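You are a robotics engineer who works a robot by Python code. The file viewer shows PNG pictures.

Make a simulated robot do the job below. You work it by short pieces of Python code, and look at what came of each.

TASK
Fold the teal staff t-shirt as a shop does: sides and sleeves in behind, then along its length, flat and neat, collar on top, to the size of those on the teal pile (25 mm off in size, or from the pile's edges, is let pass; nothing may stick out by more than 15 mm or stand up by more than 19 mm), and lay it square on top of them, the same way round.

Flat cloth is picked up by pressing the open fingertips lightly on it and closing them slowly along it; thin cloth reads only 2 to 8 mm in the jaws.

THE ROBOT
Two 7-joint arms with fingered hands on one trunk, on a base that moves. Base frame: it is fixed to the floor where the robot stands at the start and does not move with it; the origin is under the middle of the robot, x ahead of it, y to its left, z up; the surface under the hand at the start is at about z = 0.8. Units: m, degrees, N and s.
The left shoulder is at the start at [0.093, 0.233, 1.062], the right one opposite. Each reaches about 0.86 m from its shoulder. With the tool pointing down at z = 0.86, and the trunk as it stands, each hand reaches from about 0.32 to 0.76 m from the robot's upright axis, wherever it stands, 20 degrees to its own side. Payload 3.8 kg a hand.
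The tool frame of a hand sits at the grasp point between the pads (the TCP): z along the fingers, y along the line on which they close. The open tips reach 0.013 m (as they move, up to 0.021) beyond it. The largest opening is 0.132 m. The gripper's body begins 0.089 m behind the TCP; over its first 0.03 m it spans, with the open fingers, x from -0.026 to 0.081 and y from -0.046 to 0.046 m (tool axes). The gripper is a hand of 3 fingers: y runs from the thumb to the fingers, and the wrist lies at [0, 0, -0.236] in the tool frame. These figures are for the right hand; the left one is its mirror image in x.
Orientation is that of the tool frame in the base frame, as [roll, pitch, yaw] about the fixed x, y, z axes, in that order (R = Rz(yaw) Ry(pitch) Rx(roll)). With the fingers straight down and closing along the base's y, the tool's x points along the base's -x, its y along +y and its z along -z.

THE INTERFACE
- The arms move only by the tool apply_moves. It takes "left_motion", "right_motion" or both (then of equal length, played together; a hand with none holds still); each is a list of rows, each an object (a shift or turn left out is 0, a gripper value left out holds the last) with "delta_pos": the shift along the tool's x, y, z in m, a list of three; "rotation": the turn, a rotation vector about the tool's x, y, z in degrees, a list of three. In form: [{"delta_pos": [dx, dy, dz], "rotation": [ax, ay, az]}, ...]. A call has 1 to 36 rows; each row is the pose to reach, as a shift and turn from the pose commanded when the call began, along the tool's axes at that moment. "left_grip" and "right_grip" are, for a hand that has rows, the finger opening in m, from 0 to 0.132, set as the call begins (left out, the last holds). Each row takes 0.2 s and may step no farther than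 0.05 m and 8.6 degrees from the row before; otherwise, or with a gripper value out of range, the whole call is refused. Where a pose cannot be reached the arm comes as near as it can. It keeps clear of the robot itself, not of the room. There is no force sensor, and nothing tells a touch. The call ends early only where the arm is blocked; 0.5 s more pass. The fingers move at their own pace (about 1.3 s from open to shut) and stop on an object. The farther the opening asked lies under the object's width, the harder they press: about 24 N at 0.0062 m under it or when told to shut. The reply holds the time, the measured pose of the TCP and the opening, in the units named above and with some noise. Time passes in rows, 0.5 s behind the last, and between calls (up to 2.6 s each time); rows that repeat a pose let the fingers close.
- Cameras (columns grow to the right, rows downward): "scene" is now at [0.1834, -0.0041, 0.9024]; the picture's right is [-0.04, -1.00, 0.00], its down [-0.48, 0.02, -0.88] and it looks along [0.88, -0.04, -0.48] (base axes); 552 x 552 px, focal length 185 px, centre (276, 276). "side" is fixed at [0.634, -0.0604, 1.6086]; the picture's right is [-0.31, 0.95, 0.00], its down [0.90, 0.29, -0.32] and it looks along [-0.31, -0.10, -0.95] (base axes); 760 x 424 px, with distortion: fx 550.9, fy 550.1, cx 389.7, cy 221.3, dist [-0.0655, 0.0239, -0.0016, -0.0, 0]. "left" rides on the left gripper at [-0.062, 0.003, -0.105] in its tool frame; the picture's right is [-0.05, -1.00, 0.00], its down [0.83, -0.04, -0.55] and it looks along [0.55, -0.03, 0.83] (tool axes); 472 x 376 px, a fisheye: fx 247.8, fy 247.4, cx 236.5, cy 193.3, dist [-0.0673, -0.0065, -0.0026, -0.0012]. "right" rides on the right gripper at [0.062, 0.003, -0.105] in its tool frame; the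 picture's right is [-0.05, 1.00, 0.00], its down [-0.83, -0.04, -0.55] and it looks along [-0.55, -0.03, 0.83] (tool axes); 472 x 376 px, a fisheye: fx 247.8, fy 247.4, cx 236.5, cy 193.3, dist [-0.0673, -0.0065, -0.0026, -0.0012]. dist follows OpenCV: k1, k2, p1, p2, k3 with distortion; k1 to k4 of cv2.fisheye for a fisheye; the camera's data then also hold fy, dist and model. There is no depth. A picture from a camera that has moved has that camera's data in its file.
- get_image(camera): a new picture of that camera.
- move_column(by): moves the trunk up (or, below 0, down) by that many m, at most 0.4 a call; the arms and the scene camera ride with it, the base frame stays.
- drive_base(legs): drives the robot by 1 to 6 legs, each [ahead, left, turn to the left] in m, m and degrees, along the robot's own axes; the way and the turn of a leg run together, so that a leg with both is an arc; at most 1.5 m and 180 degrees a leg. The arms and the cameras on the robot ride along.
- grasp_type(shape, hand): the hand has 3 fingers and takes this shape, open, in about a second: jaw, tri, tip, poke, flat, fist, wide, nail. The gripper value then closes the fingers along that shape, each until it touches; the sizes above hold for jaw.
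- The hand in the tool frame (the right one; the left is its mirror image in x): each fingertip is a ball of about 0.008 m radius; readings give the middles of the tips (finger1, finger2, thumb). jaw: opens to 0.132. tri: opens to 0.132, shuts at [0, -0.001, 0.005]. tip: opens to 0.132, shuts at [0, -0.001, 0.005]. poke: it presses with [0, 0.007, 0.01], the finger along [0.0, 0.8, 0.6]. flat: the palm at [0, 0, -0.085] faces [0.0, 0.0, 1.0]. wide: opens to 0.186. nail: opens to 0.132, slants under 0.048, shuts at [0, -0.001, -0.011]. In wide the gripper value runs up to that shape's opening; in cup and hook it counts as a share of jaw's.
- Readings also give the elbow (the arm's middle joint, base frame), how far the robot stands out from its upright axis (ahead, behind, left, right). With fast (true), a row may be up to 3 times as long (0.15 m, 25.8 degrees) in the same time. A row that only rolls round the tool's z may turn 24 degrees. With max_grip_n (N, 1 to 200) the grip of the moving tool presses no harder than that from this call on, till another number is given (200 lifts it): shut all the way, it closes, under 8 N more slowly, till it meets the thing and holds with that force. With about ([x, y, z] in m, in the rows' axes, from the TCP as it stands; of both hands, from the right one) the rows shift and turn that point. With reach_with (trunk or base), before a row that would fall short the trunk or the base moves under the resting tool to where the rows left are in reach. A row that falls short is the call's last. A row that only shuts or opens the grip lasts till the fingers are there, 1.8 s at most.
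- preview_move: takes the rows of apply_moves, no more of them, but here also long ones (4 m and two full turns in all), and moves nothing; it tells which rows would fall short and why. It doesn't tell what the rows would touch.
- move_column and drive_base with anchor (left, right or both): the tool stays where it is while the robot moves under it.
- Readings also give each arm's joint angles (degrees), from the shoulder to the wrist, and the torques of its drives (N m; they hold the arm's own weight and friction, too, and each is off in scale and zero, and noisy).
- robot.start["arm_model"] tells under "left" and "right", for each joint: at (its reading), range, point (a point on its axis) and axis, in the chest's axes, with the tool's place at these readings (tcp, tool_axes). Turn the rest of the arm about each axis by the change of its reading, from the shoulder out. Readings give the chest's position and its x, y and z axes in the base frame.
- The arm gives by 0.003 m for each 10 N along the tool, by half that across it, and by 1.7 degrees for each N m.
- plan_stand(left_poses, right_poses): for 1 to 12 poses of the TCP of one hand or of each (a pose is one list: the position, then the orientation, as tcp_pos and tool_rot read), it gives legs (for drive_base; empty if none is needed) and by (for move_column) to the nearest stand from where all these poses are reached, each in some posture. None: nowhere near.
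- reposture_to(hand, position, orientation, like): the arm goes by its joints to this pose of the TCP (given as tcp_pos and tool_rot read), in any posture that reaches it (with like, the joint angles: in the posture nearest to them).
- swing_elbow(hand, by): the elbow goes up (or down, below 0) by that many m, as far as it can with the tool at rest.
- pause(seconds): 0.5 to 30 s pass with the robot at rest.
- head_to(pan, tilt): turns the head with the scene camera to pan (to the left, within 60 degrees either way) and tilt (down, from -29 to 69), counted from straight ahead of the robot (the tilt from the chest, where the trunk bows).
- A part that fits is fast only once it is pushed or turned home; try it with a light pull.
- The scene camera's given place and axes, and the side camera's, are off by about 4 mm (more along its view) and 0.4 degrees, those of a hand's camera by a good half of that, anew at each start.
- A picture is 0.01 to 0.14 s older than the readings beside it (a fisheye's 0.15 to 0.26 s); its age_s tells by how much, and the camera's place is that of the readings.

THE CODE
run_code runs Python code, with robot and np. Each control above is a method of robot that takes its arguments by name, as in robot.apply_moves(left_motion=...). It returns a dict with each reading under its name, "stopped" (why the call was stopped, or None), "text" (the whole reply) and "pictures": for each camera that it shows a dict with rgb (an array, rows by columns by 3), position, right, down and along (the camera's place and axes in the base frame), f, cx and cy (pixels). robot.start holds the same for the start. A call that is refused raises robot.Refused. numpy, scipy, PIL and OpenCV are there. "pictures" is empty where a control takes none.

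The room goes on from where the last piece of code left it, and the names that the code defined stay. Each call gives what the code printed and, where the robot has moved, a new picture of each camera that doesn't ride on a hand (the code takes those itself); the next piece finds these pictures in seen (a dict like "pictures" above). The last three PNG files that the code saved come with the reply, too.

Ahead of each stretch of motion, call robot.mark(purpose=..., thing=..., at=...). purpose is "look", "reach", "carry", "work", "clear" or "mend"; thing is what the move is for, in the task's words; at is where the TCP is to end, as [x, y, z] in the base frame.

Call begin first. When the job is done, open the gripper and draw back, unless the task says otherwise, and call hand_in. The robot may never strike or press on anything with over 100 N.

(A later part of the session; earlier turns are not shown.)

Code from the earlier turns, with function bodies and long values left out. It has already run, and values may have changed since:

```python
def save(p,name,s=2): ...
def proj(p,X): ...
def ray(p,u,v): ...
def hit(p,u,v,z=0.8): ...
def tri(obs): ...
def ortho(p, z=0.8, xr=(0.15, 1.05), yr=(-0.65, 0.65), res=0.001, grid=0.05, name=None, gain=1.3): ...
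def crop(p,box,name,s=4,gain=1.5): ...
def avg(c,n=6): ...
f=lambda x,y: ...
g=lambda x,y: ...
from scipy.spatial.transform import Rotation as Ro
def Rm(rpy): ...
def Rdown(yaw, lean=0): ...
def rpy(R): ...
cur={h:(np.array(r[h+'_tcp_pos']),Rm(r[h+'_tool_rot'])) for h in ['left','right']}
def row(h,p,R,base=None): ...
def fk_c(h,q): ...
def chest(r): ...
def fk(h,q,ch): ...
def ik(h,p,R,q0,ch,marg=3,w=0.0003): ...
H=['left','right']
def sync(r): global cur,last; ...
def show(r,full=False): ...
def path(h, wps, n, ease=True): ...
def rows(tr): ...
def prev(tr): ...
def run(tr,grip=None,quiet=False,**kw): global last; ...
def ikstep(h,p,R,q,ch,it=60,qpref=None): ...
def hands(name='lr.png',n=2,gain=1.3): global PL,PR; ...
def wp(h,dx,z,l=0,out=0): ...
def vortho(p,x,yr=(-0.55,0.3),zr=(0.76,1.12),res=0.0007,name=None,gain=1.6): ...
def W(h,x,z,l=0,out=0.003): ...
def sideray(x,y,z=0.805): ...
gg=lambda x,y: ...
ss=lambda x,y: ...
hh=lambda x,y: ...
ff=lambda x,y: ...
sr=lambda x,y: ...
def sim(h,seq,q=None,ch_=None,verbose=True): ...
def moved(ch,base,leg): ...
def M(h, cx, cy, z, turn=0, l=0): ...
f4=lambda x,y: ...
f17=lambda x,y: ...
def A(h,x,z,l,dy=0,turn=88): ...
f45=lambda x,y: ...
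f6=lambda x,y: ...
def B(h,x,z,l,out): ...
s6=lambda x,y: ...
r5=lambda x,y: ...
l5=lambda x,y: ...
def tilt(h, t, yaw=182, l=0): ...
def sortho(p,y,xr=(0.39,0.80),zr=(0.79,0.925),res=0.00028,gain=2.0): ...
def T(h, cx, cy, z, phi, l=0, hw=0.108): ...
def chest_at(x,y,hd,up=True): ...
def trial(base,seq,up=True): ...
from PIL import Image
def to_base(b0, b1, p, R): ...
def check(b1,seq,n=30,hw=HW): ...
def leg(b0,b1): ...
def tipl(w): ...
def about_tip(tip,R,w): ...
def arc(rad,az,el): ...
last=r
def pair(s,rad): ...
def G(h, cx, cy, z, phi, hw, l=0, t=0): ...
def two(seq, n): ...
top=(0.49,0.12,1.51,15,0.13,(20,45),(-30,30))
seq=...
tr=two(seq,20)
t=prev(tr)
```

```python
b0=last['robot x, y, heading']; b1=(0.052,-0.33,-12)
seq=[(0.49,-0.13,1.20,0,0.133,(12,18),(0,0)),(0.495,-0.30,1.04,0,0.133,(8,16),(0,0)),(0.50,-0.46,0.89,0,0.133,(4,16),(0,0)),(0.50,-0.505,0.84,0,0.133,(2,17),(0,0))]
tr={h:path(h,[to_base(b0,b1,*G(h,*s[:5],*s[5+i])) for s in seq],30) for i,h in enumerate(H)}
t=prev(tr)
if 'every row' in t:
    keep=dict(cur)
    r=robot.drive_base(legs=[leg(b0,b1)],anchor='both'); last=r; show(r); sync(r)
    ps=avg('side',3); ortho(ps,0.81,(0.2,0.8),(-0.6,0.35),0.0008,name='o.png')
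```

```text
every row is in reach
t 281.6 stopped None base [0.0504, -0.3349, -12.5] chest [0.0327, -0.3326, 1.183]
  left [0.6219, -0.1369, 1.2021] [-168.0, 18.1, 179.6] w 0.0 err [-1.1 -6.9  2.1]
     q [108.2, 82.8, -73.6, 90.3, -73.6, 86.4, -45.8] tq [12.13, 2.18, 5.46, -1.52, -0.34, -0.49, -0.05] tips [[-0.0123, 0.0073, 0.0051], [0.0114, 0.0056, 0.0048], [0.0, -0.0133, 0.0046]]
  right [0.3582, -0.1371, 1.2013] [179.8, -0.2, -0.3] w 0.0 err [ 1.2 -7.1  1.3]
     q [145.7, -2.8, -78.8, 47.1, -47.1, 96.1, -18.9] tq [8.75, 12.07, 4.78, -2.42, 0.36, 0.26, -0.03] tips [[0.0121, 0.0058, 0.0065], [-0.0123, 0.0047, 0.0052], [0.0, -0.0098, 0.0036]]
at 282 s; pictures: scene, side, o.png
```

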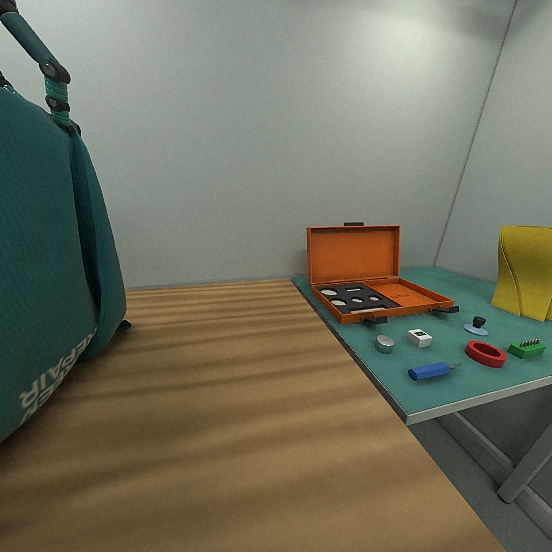

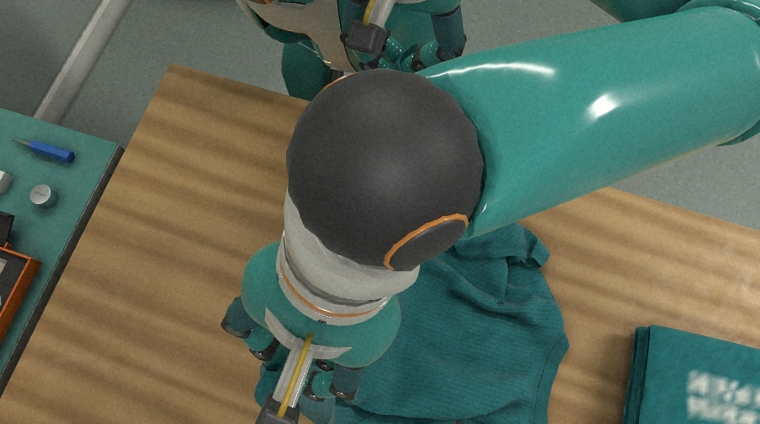

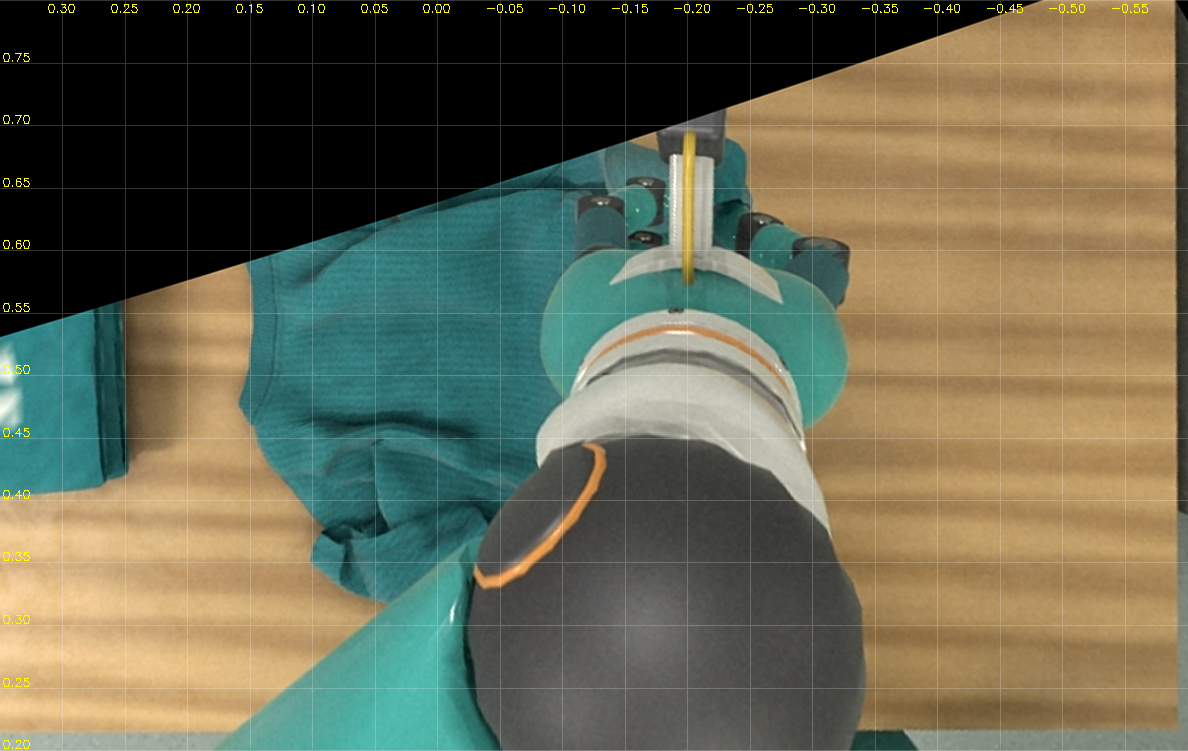

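```python
seq=[(0.495,-0.30,1.04,0,0.133,(8,16),(0,0)),(0.50,-0.455,0.885,0,0.133,(4,16),(0,0)),(0.50,-0.495,0.832,0,0.133,(0,16),(0,0))]
tr=two(seq,18)
t=prev(tr)
if 'every row' in t:
    r=run(tr)
    hands('lr0.png')
    tr={h:[cur[h]]*3+path(h,[(cur[h][0]+[0,-0.004,0.06],cur[h][1])],5) for h in H}
    r=run(tr,grip=0.05)
    ps=avg('side',3); ortho(ps,0.81,(0.2,0.8),(-0.6,0.35),0.0008,name='o.png')
    hands()
```

```text
every row is in reach
t 286.0 stopped None base [0.0504, -0.335, -12.4] chest [0.0327, -0.3328, 1.1827]
  left [0.6326, -0.4949, 0.8327] [-180.0, 16.4, 179.9] w 0.0 err [-0.4  0.1  0.7]
     q [91.6, 8.3, -90.1, 41.5, -99.2, 66.3, -21.5] tq [18.48, 6.03, 2.43, -0.38, -0.53, -0.23, 0.04] tips [[-0.0123, 0.0073, 0.0051], [0.0116, 0.0073, 0.0067], [0.0, -0.0133, 0.0046]]
  right [0.3663, -0.495, 0.832] [-179.9, 0.1, -0.2] w 0.0 err [-0.7  0.   0. ]
     q [106.4, 40.6, -116.3, 116.7, -93.6, 48.9, -7.5] tq [11.71, 3.51, 5.42, 0.19, 0.24, 0.26, 0.01] tips [[0.0121, 0.0058, 0.0065], [-0.0123, 0.0047, 0.0052], [0.0, -0.0098, 0.0036]]
t 288.7 stopped None base [0.0504, -0.335, -12.4] chest [0.0317, -0.3328, 1.1833]
  left [0.633, -0.4989, 0.8921] [179.9, 15.9, 179.8] w 0.0488 err [0.  0.1 0.1]
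     q [96.5, 11.2, -87.8, 45.2, -96.6, 71.4, -21.5] tq [18.73, 5.22, 3.78, -0.57, -0.18, 0.15, -0.1] tips [[-0.0117, 0.0323, 0.0063], [0.0116, 0.0325, 0.0051], [-0.0002, -0.034, 0.0042]]
  right [0.366, -0.4985, 0.892] [-179.9, 0.1, -0.2] w 0.0502 err [-1.   0.5  0. ]
     q [112.7, 45.8, -113.5, 120.4, -85.3, 52.4, -12.0] tq [12.15, 3.41, 6.52, -0.85, 0.11, 0.23, -0.11] tips [[0.0123, 0.0335, 0.0048], [-0.0122, 0.0321, 0.0042], [-0.0003, -0.0337, 0.0039]]
at 289 s; pictures: scene, side, lr0.png, o.png, lr.png
```

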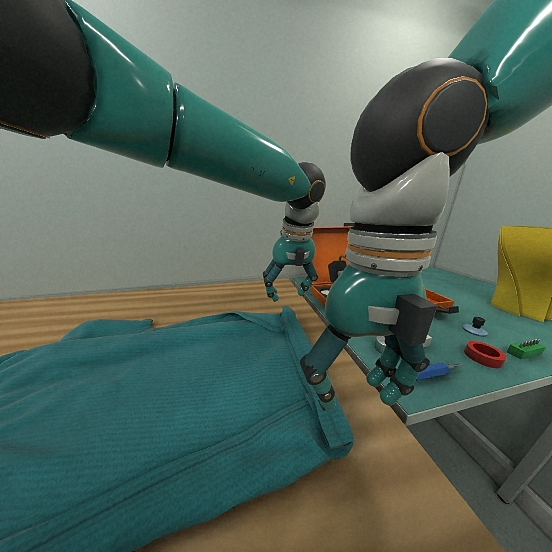

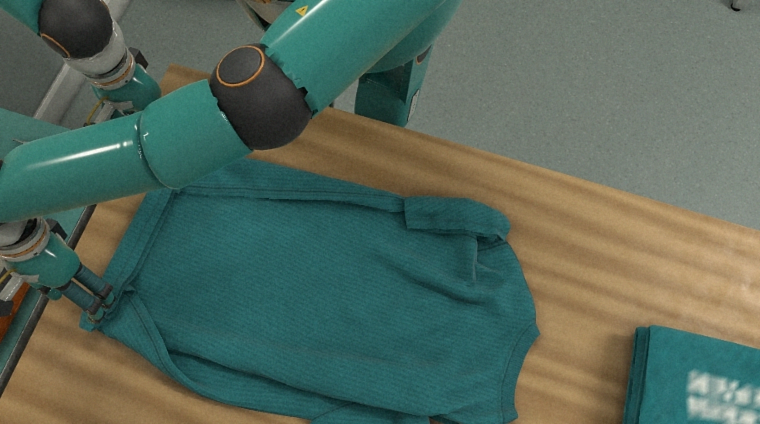

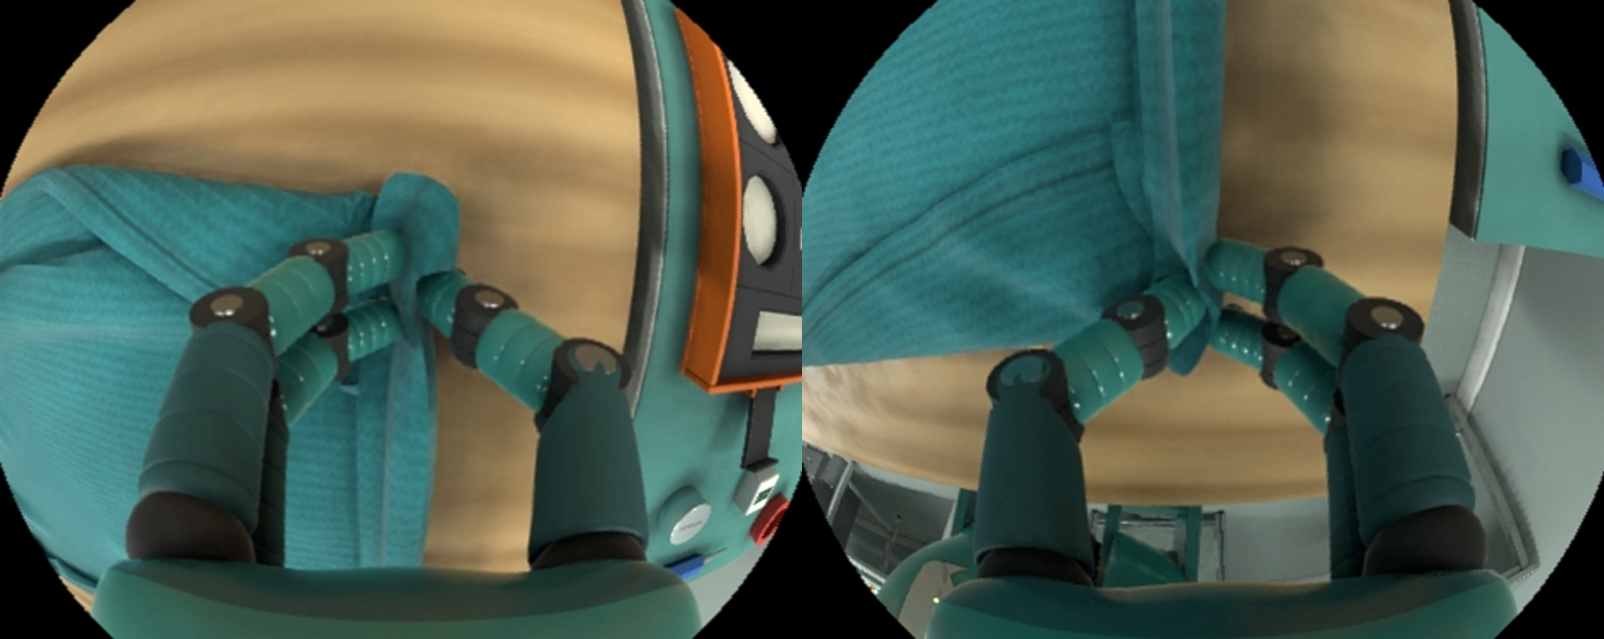

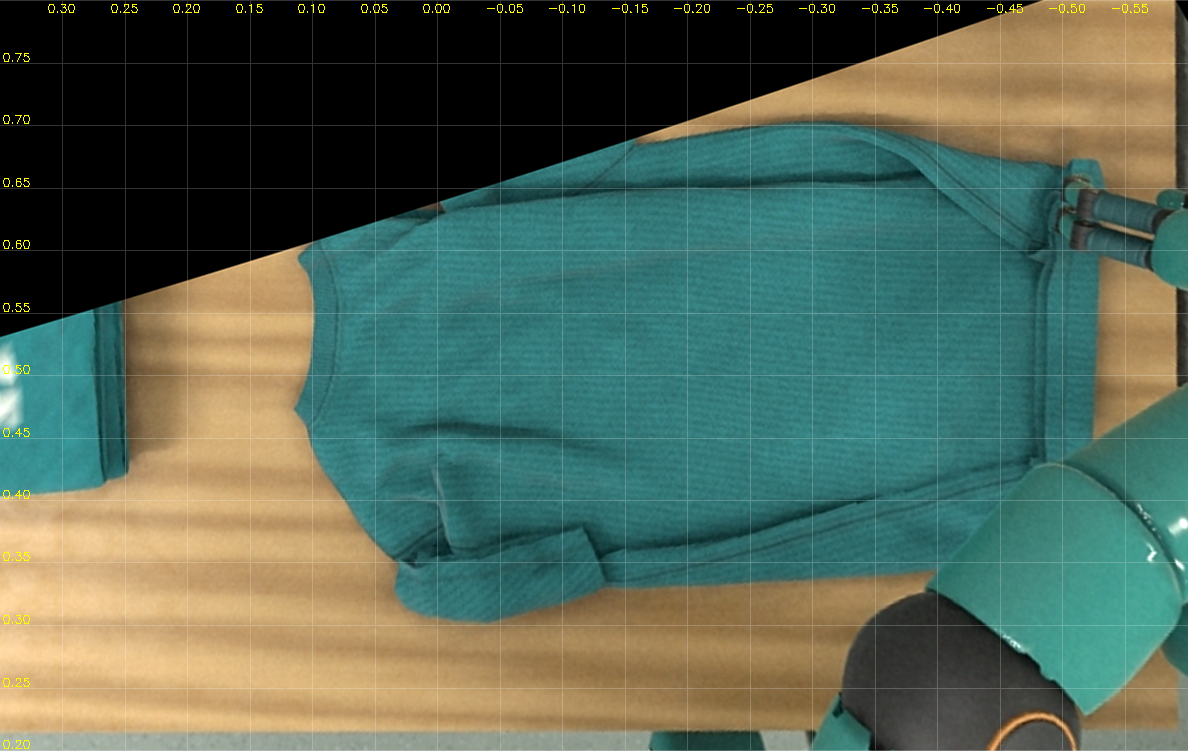

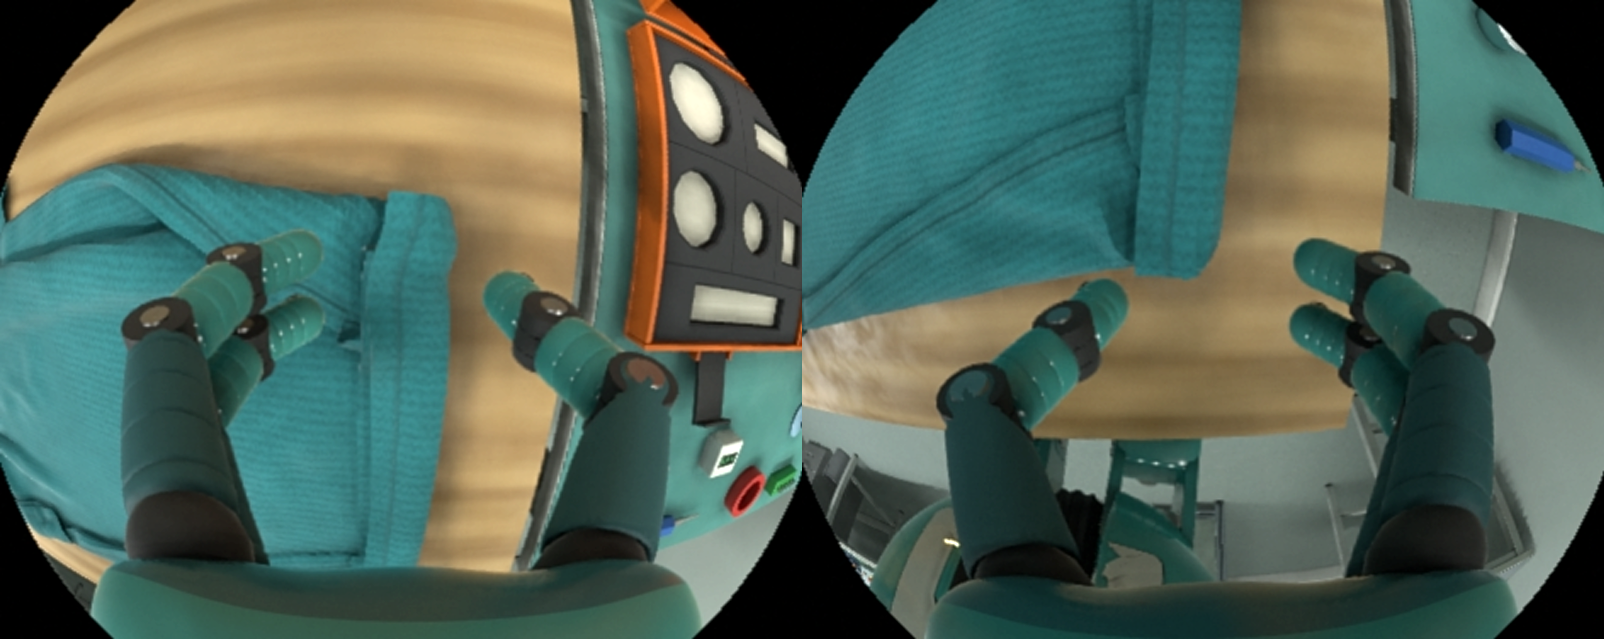

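```python
PL=avg('left',4);PR=avg('right',4);pc=avg('scene',4)
a=ortho(PL,0.812,(0.3,0.75),(-0.72,-0.3),0.0006,0.02,gain=1.4); b=ortho(PR,0.812,(0.25,0.70),(-0.72,-0.3),0.0006,0.02,gain=1.4)
Image.fromarray(np.hstack([a,b])).save('o2.png')
crop(pc,(180,280,420,500),'c.png',5,1.8)
```

```text
Traceback (most recent call last):
  File "code102", line 3, in <module>
    Image.fromarray(np.hstack([a,b])).save('o2.png')
                    ~~~~~~~~~^^^^^^^
ValueError: all the input array dimensions except for the concatenation axis must match exactly, but along dimension 0, the array at index 0 has size 751 and the array at index 1 has size 750
at 289 s; pictures: none, as the robot has not moved
```

```python
def join(ims,name):
    hh=min(i.shape[0] for i in ims); Image.fromarray(np.hstack([i[:hh] for i in ims])).save(name)
join([a,b],'o2.png')
crop(pc,(180,280,420,500),'c.png',5,1.8)
```

```text
at 289 s; pictures: o2.png, c.png
```

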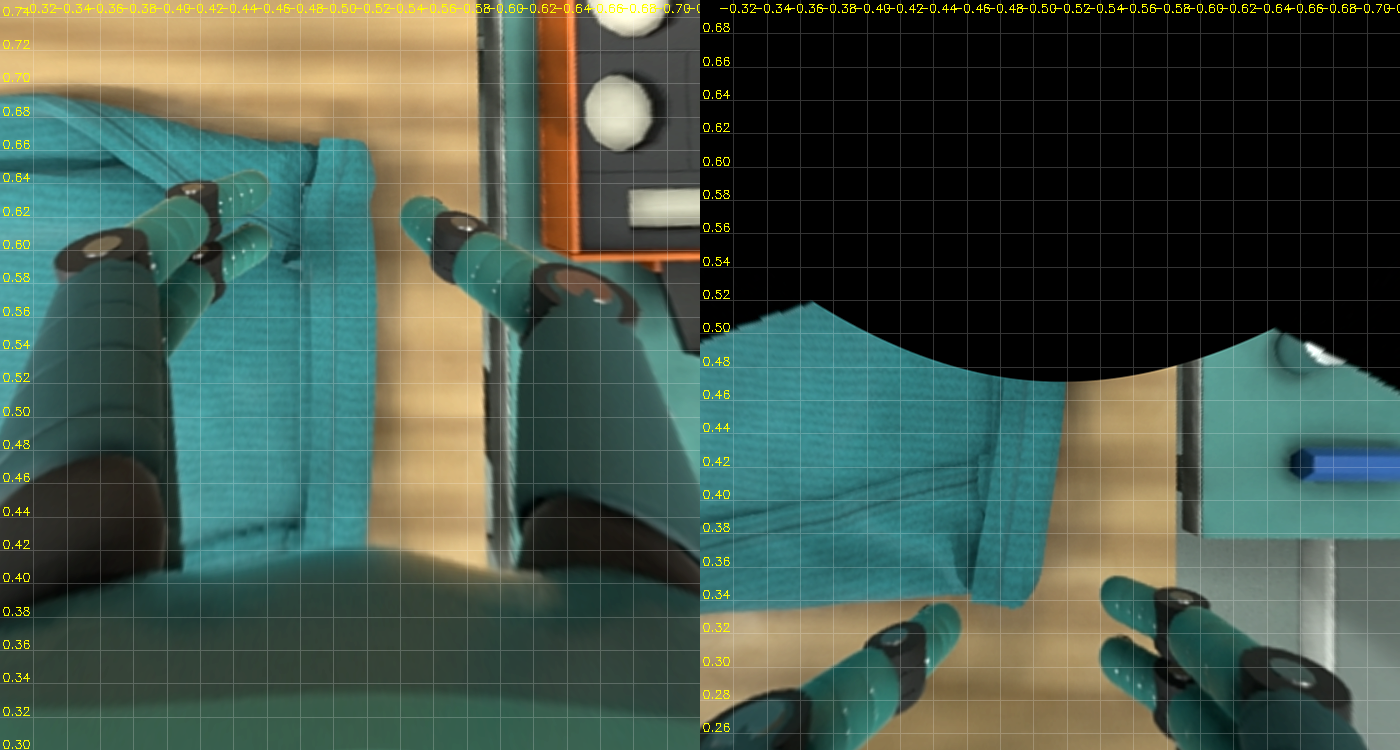

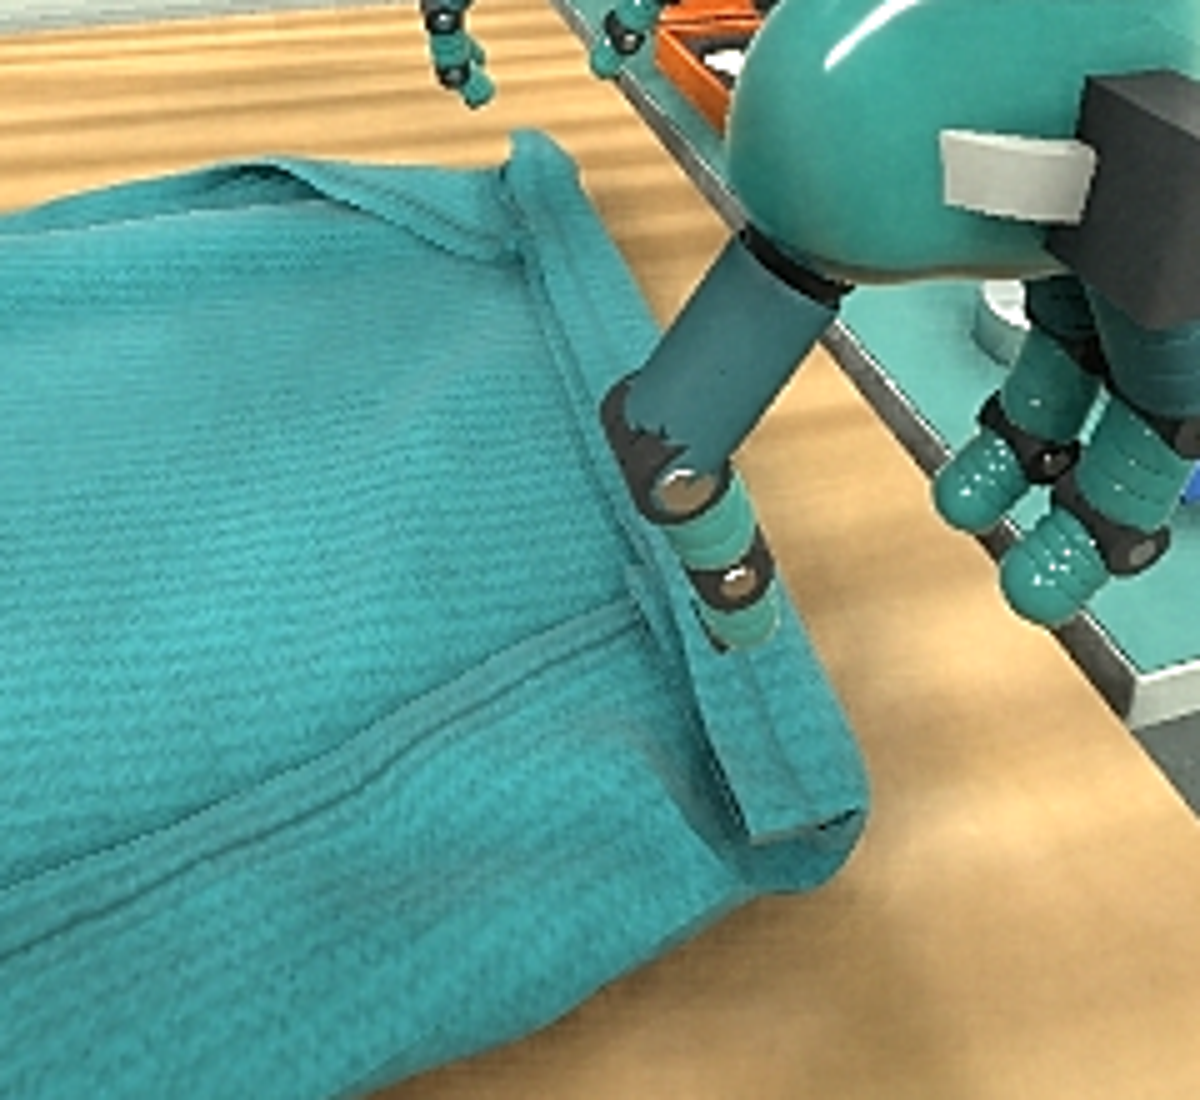

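```python
ZO={'left':0.0017,'right':-0.0001}   # told minus true height
def ball(h,P,R,w,side):
    # pose that puts the middle of the finger tips (side=+1) or the thumb tip (-1) at P
    loc=np.array([0,side*(0.0085+w/2),0.005]); return (np.array(P,float)+[0,0,ZO[h]]-R@loc,R)
RL=G('left',0,0,0,0,0,25,10)[1]; RR=G('right',0,0,0,0,0,25,0)[1]
w=0.03
robot.mark(purpose='mend',thing='teal staff t-shirt (brush the hem flat)',at=[0.585,-0.58,0.83])
L=[(0.59,-0.455,0.86),(0.585,-0.458,0.8165),(0.585,-0.50,0.8165),(0.585,-0.556,0.815),(0.585,-0.56,0.85),(0.585,-0.53,0.89)]
Rr=[(0.395,-0.45,0.86),(0.40,-0.453,0.8175),(0.40,-0.495,0.817),(0.40,-0.552,0.815),(0.40,-0.556,0.85),(0.39,-0.53,0.89)]
def segs(h,poses,ns):
    c0=cur[h]; out=[]
    for p,n in zip(poses,ns):
        out+=path(h,[p],n,ease=False); cur[h]=out[-1]
    cur[h]=c0; return out
ns=[5,4,4,5,2,2]
tr={'left':segs('left',[ball('left',P,RL,w,1) for P in L],ns),'right':segs('right',[ball('right',P,RR,w,-1) for P in Rr],ns)}
t=prev(tr)
if 'every row' in t:
    r=run(tr,grip=w)
    hands()
    ps=avg('side',3); ortho(ps,0.81,(0.2,0.8),(-0.62,0.2),0.0007,name='o.png')
```

```text
every row is in reach
t 293.5 stopped None base [0.0504, -0.3349, -12.5] chest [0.0328, -0.3329, 1.1826]
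  left [0.5826, -0.5491, 0.9055] [-155.0, 10.1, -179.9] w 0.03 err [ 0.1  0.1 -0.4]
     q [89.7, 23.9, -79.0, 68.7, -95.9, 54.8, -15.9] tq [18.28, 4.93, 5.49, 0.65, 0.06, -0.18, -0.1] tips [[-0.0128, 0.0234, 0.0048], [0.0124, 0.0232, 0.0051], [-0.0005, -0.0245, 0.0032]]
  right [0.3894, -0.5491, 0.904] [155.2, -0.2, -0.1] w 0.0302 err [-0.6  0.1 -0.4]
     q [120.3, 32.6, -120.3, 112.2, -81.7, 68.0, -9.7] tq [11.9, 4.55, 5.22, -1.54, 0.04, 0.65, -0.08] tips [[0.0124, 0.0228, 0.005], [-0.012, 0.0229, 0.0049], [-0.0001, -0.0237, 0.0035]]
at 293 s; pictures: scene, side, lr.png, o.png
```

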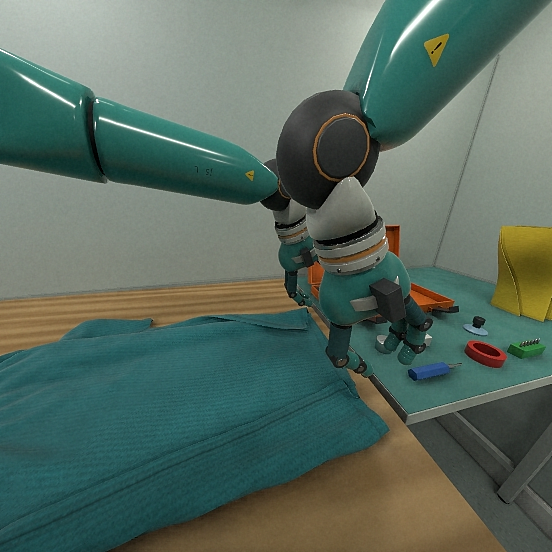

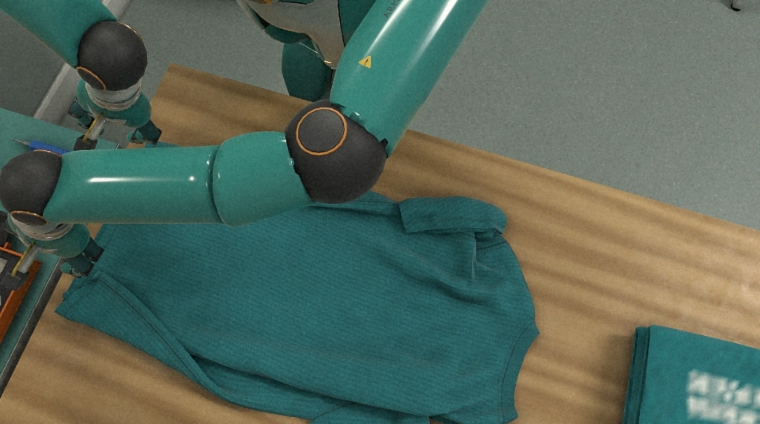

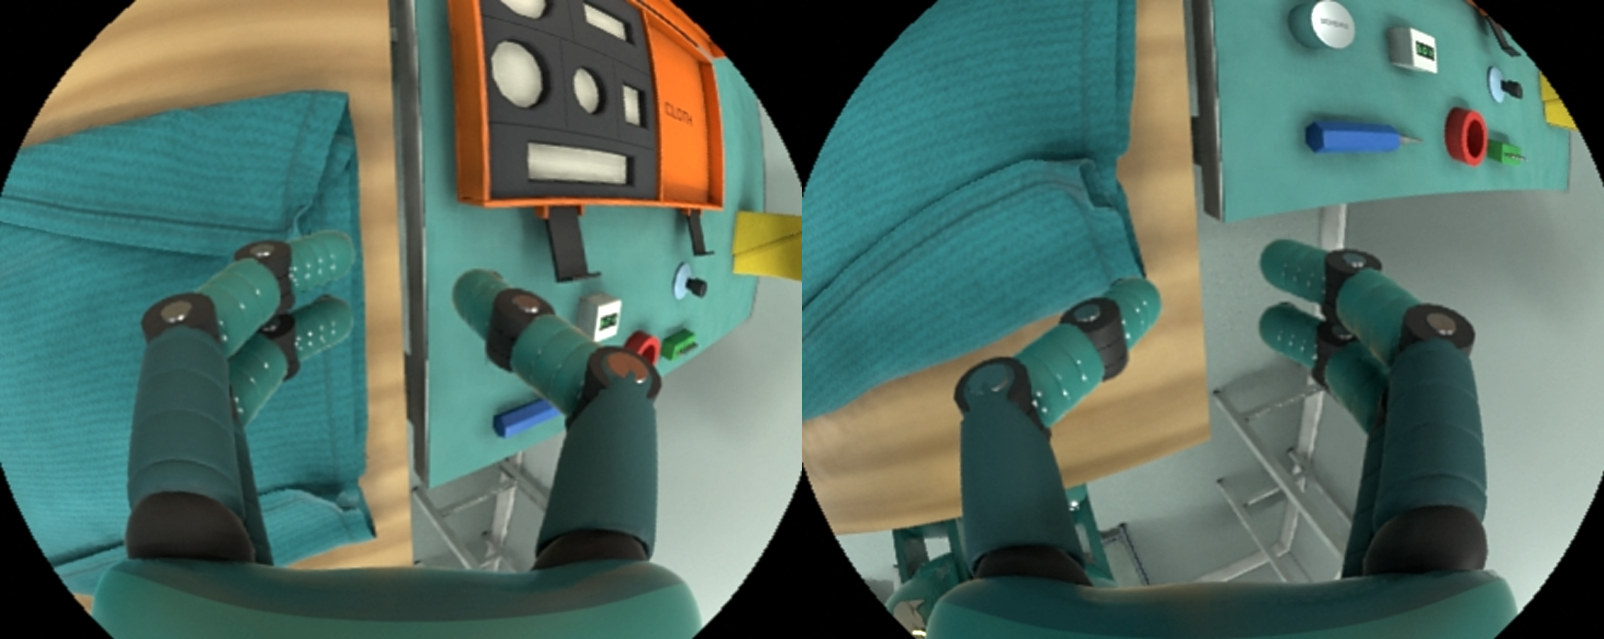

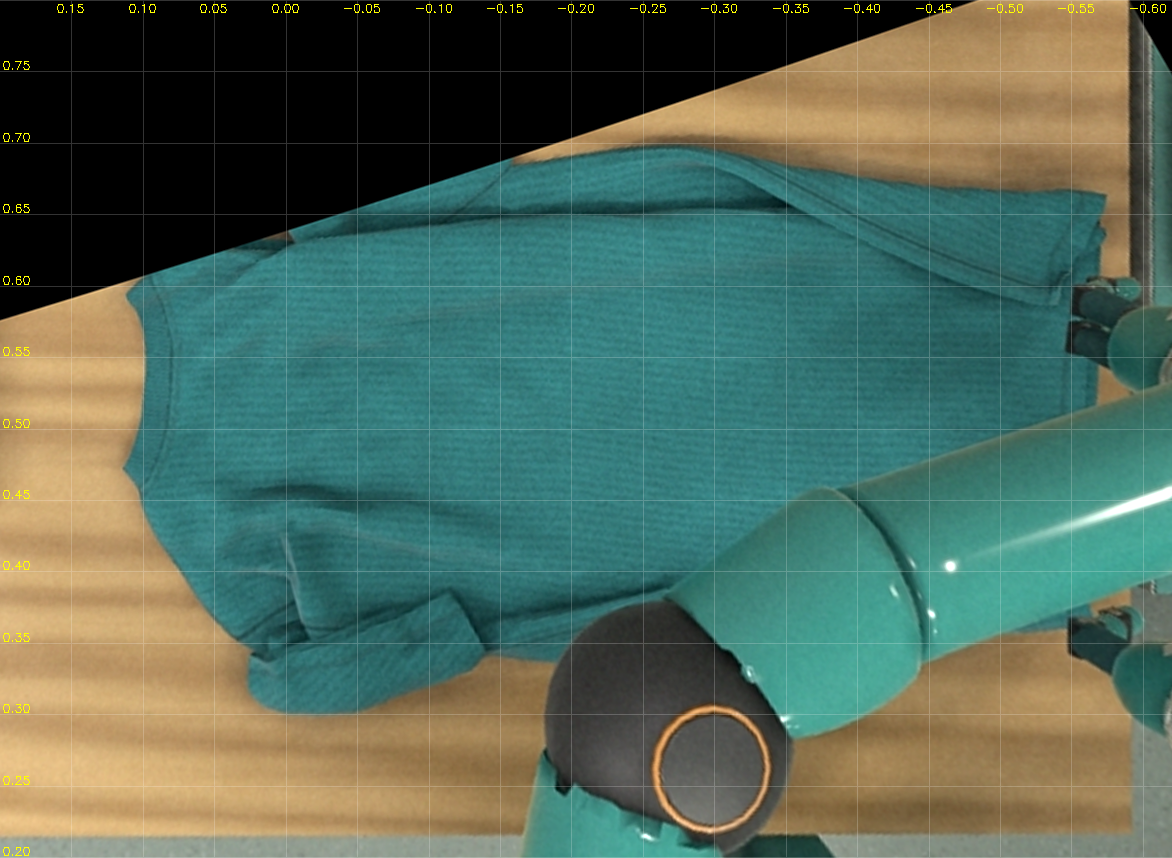

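```python
robot.mark(purpose='mend',thing='teal staff t-shirt (spread the near side)',at=[0.35,-0.08,0.95])
b0=last['robot x, y, heading']; b1=(-0.05,-0.25,0)
r=robot.drive_base(legs=[leg(b0,b1)]); sync(r); show(r)
tr={'left':path('left',[((0.42,-0.2,0.96),Rdown(120,-8)),((0.35,-0.07,0.96),Rdown(170,0))],16),
    'right':path('right',[((0.36,-0.46,0.92),Rdown(-50,10)),((0.425,-0.505,0.89),Rdown(0,-15))],16)}
t=prev(tr)
if 'every row' in t:
    r=run(tr)
    hands()
    a=ortho(PL,0.812,(0.25,0.55),(-0.22,0.15),0.0005,0.02,gain=1.5); b=ortho(PR,0.808,(0.25,0.55),(-0.6,-0.3),0.0005,0.02,gain=1.5)
    join([a,b],'o2.png')
```

```text
t 295.4 stopped None base [-0.0554, -0.2505, 0.1] chest [-0.0681, -0.2523, 1.1828]
  left [0.5158, -0.3442, 0.9051] [-155.0, 10.1, -167.4] w 0.03 err [0. 0. 0.]
     q [89.7, 23.8, -79.0, 68.6, -95.9, 54.8, -16.0] tq [18.19, 4.97, 5.21, 0.93, -0.09, -0.28, -0.05] tips [[-0.0128, 0.0234, 0.0048], [0.0124, 0.0232, 0.0051], [-0.0005, -0.0245, 0.0032]]
  right [0.3269, -0.3866, 0.9035] [155.2, -0.1, 12.4] w 0.0302 err [0. 0. 0.]
     q [120.3, 32.6, -120.3, 112.2, -81.7, 68.0, -9.7] tq [12.42, 4.74, 5.2, -1.25, -0.03, 0.56, -0.02] tips [[0.0124, 0.0228, 0.005], [-0.012, 0.0229, 0.0049], [-0.0001, -0.0237, 0.0035]]
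every row is in reach
t 298.9 stopped None base [-0.0555, -0.2504, 0.1] chest [-0.0687, -0.2518, 1.1829]
  left [0.3498, -0.0692, 0.9607] [-179.9, 0.1, -100.0] w 0.03 err [-0.2  0.8  0.7]
     q [93.2, 65.8, -82.7, 115.8, -84.3, 79.2, 58.7] tq [13.18, 4.45, 4.97, -0.3, 0.04, 0.26, -0.08] tips [[-0.0128, 0.0234, 0.0048], [0.0124, 0.0232, 0.0051], [-0.0005, -0.0245, 0.0032]]
  right [0.4244, -0.504, 0.8907] [-164.8, -0.2, 90.1] w 0.0302 err [-0.6  1.   0.7]
     q [99.5, 54.4, -109.8, 78.2, -60.2, 74.3, -147.2] tq [14.2, 4.4, 6.41, -1.31, 0.09, 0.28, 0.01] tips [[0.0124, 0.0228, 0.005], [-0.012, 0.0229, 0.0049], [-0.0001, -0.0237, 0.0035]]
at 299 s; pictures: scene, side, lr.png, o2.png
```

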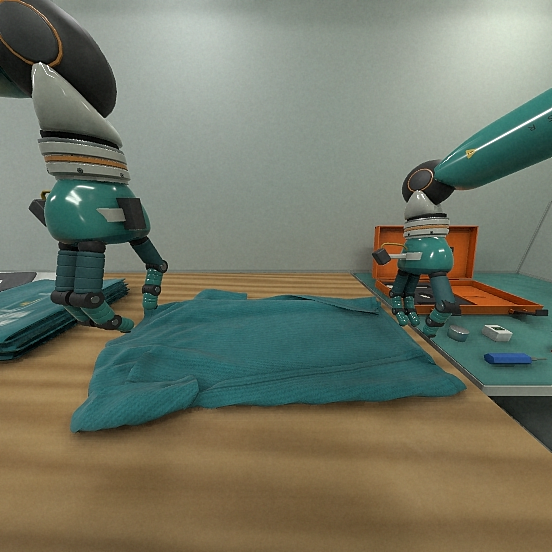

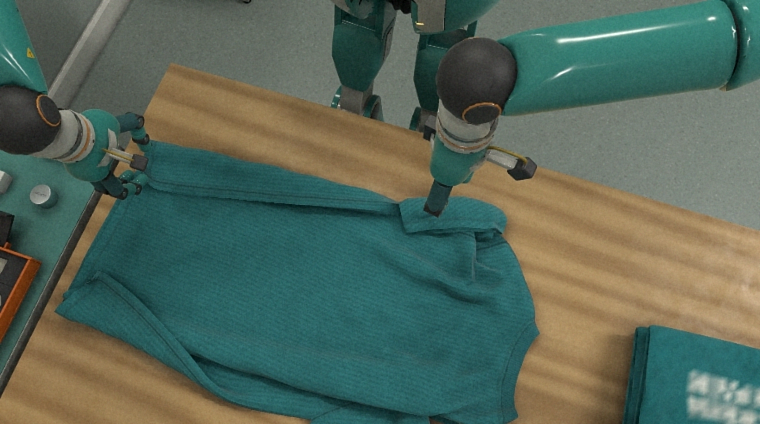

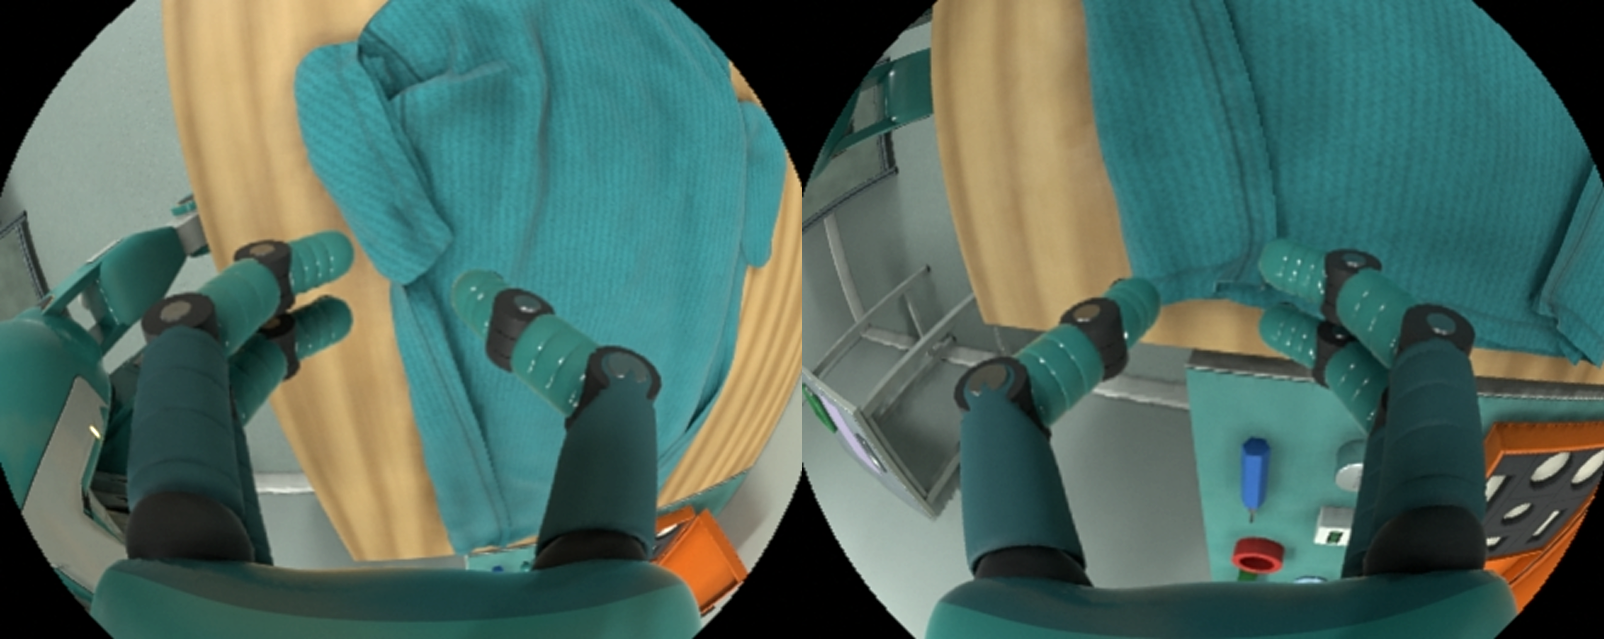

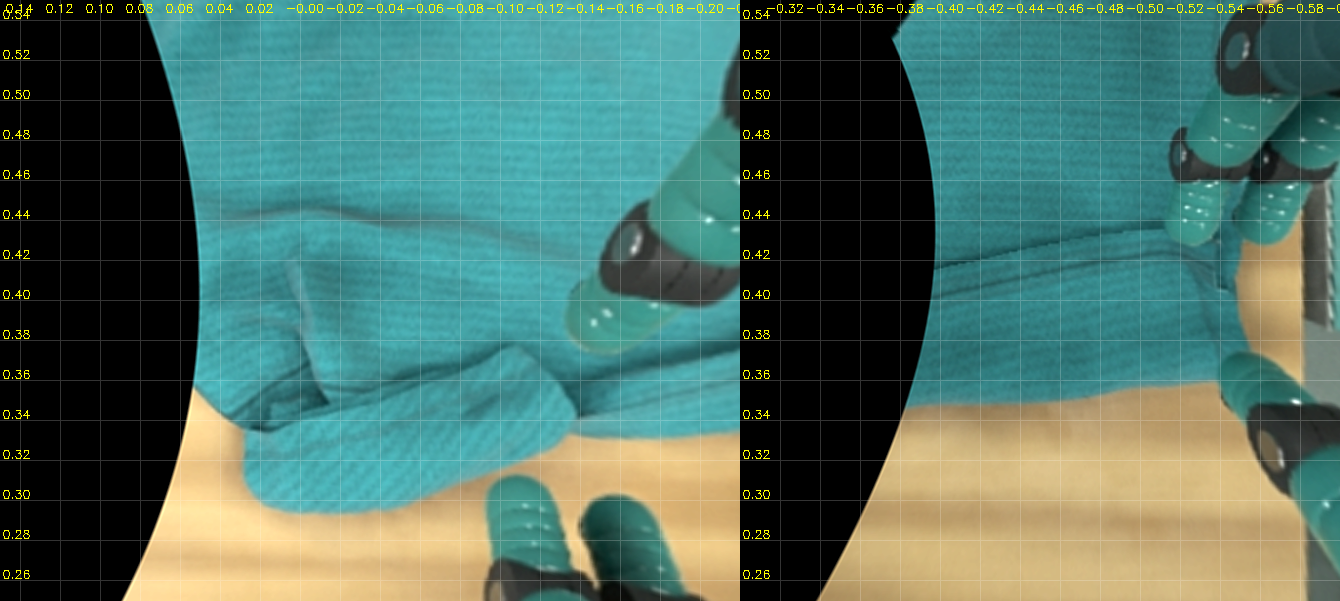

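```python
PL=avg('left',8);ps=avg('side',8);pc=avg('scene',8)
crop(PL,(160,0,340,190),'a.png',6,1.6)
crop(ps,(380,180,550,320),'b.png',7,2.0)
crop(pc,(55,320,235,445),'c.png',7,2.1)
```

```text
at 299 s; pictures: a.png, b.png, c.png
```

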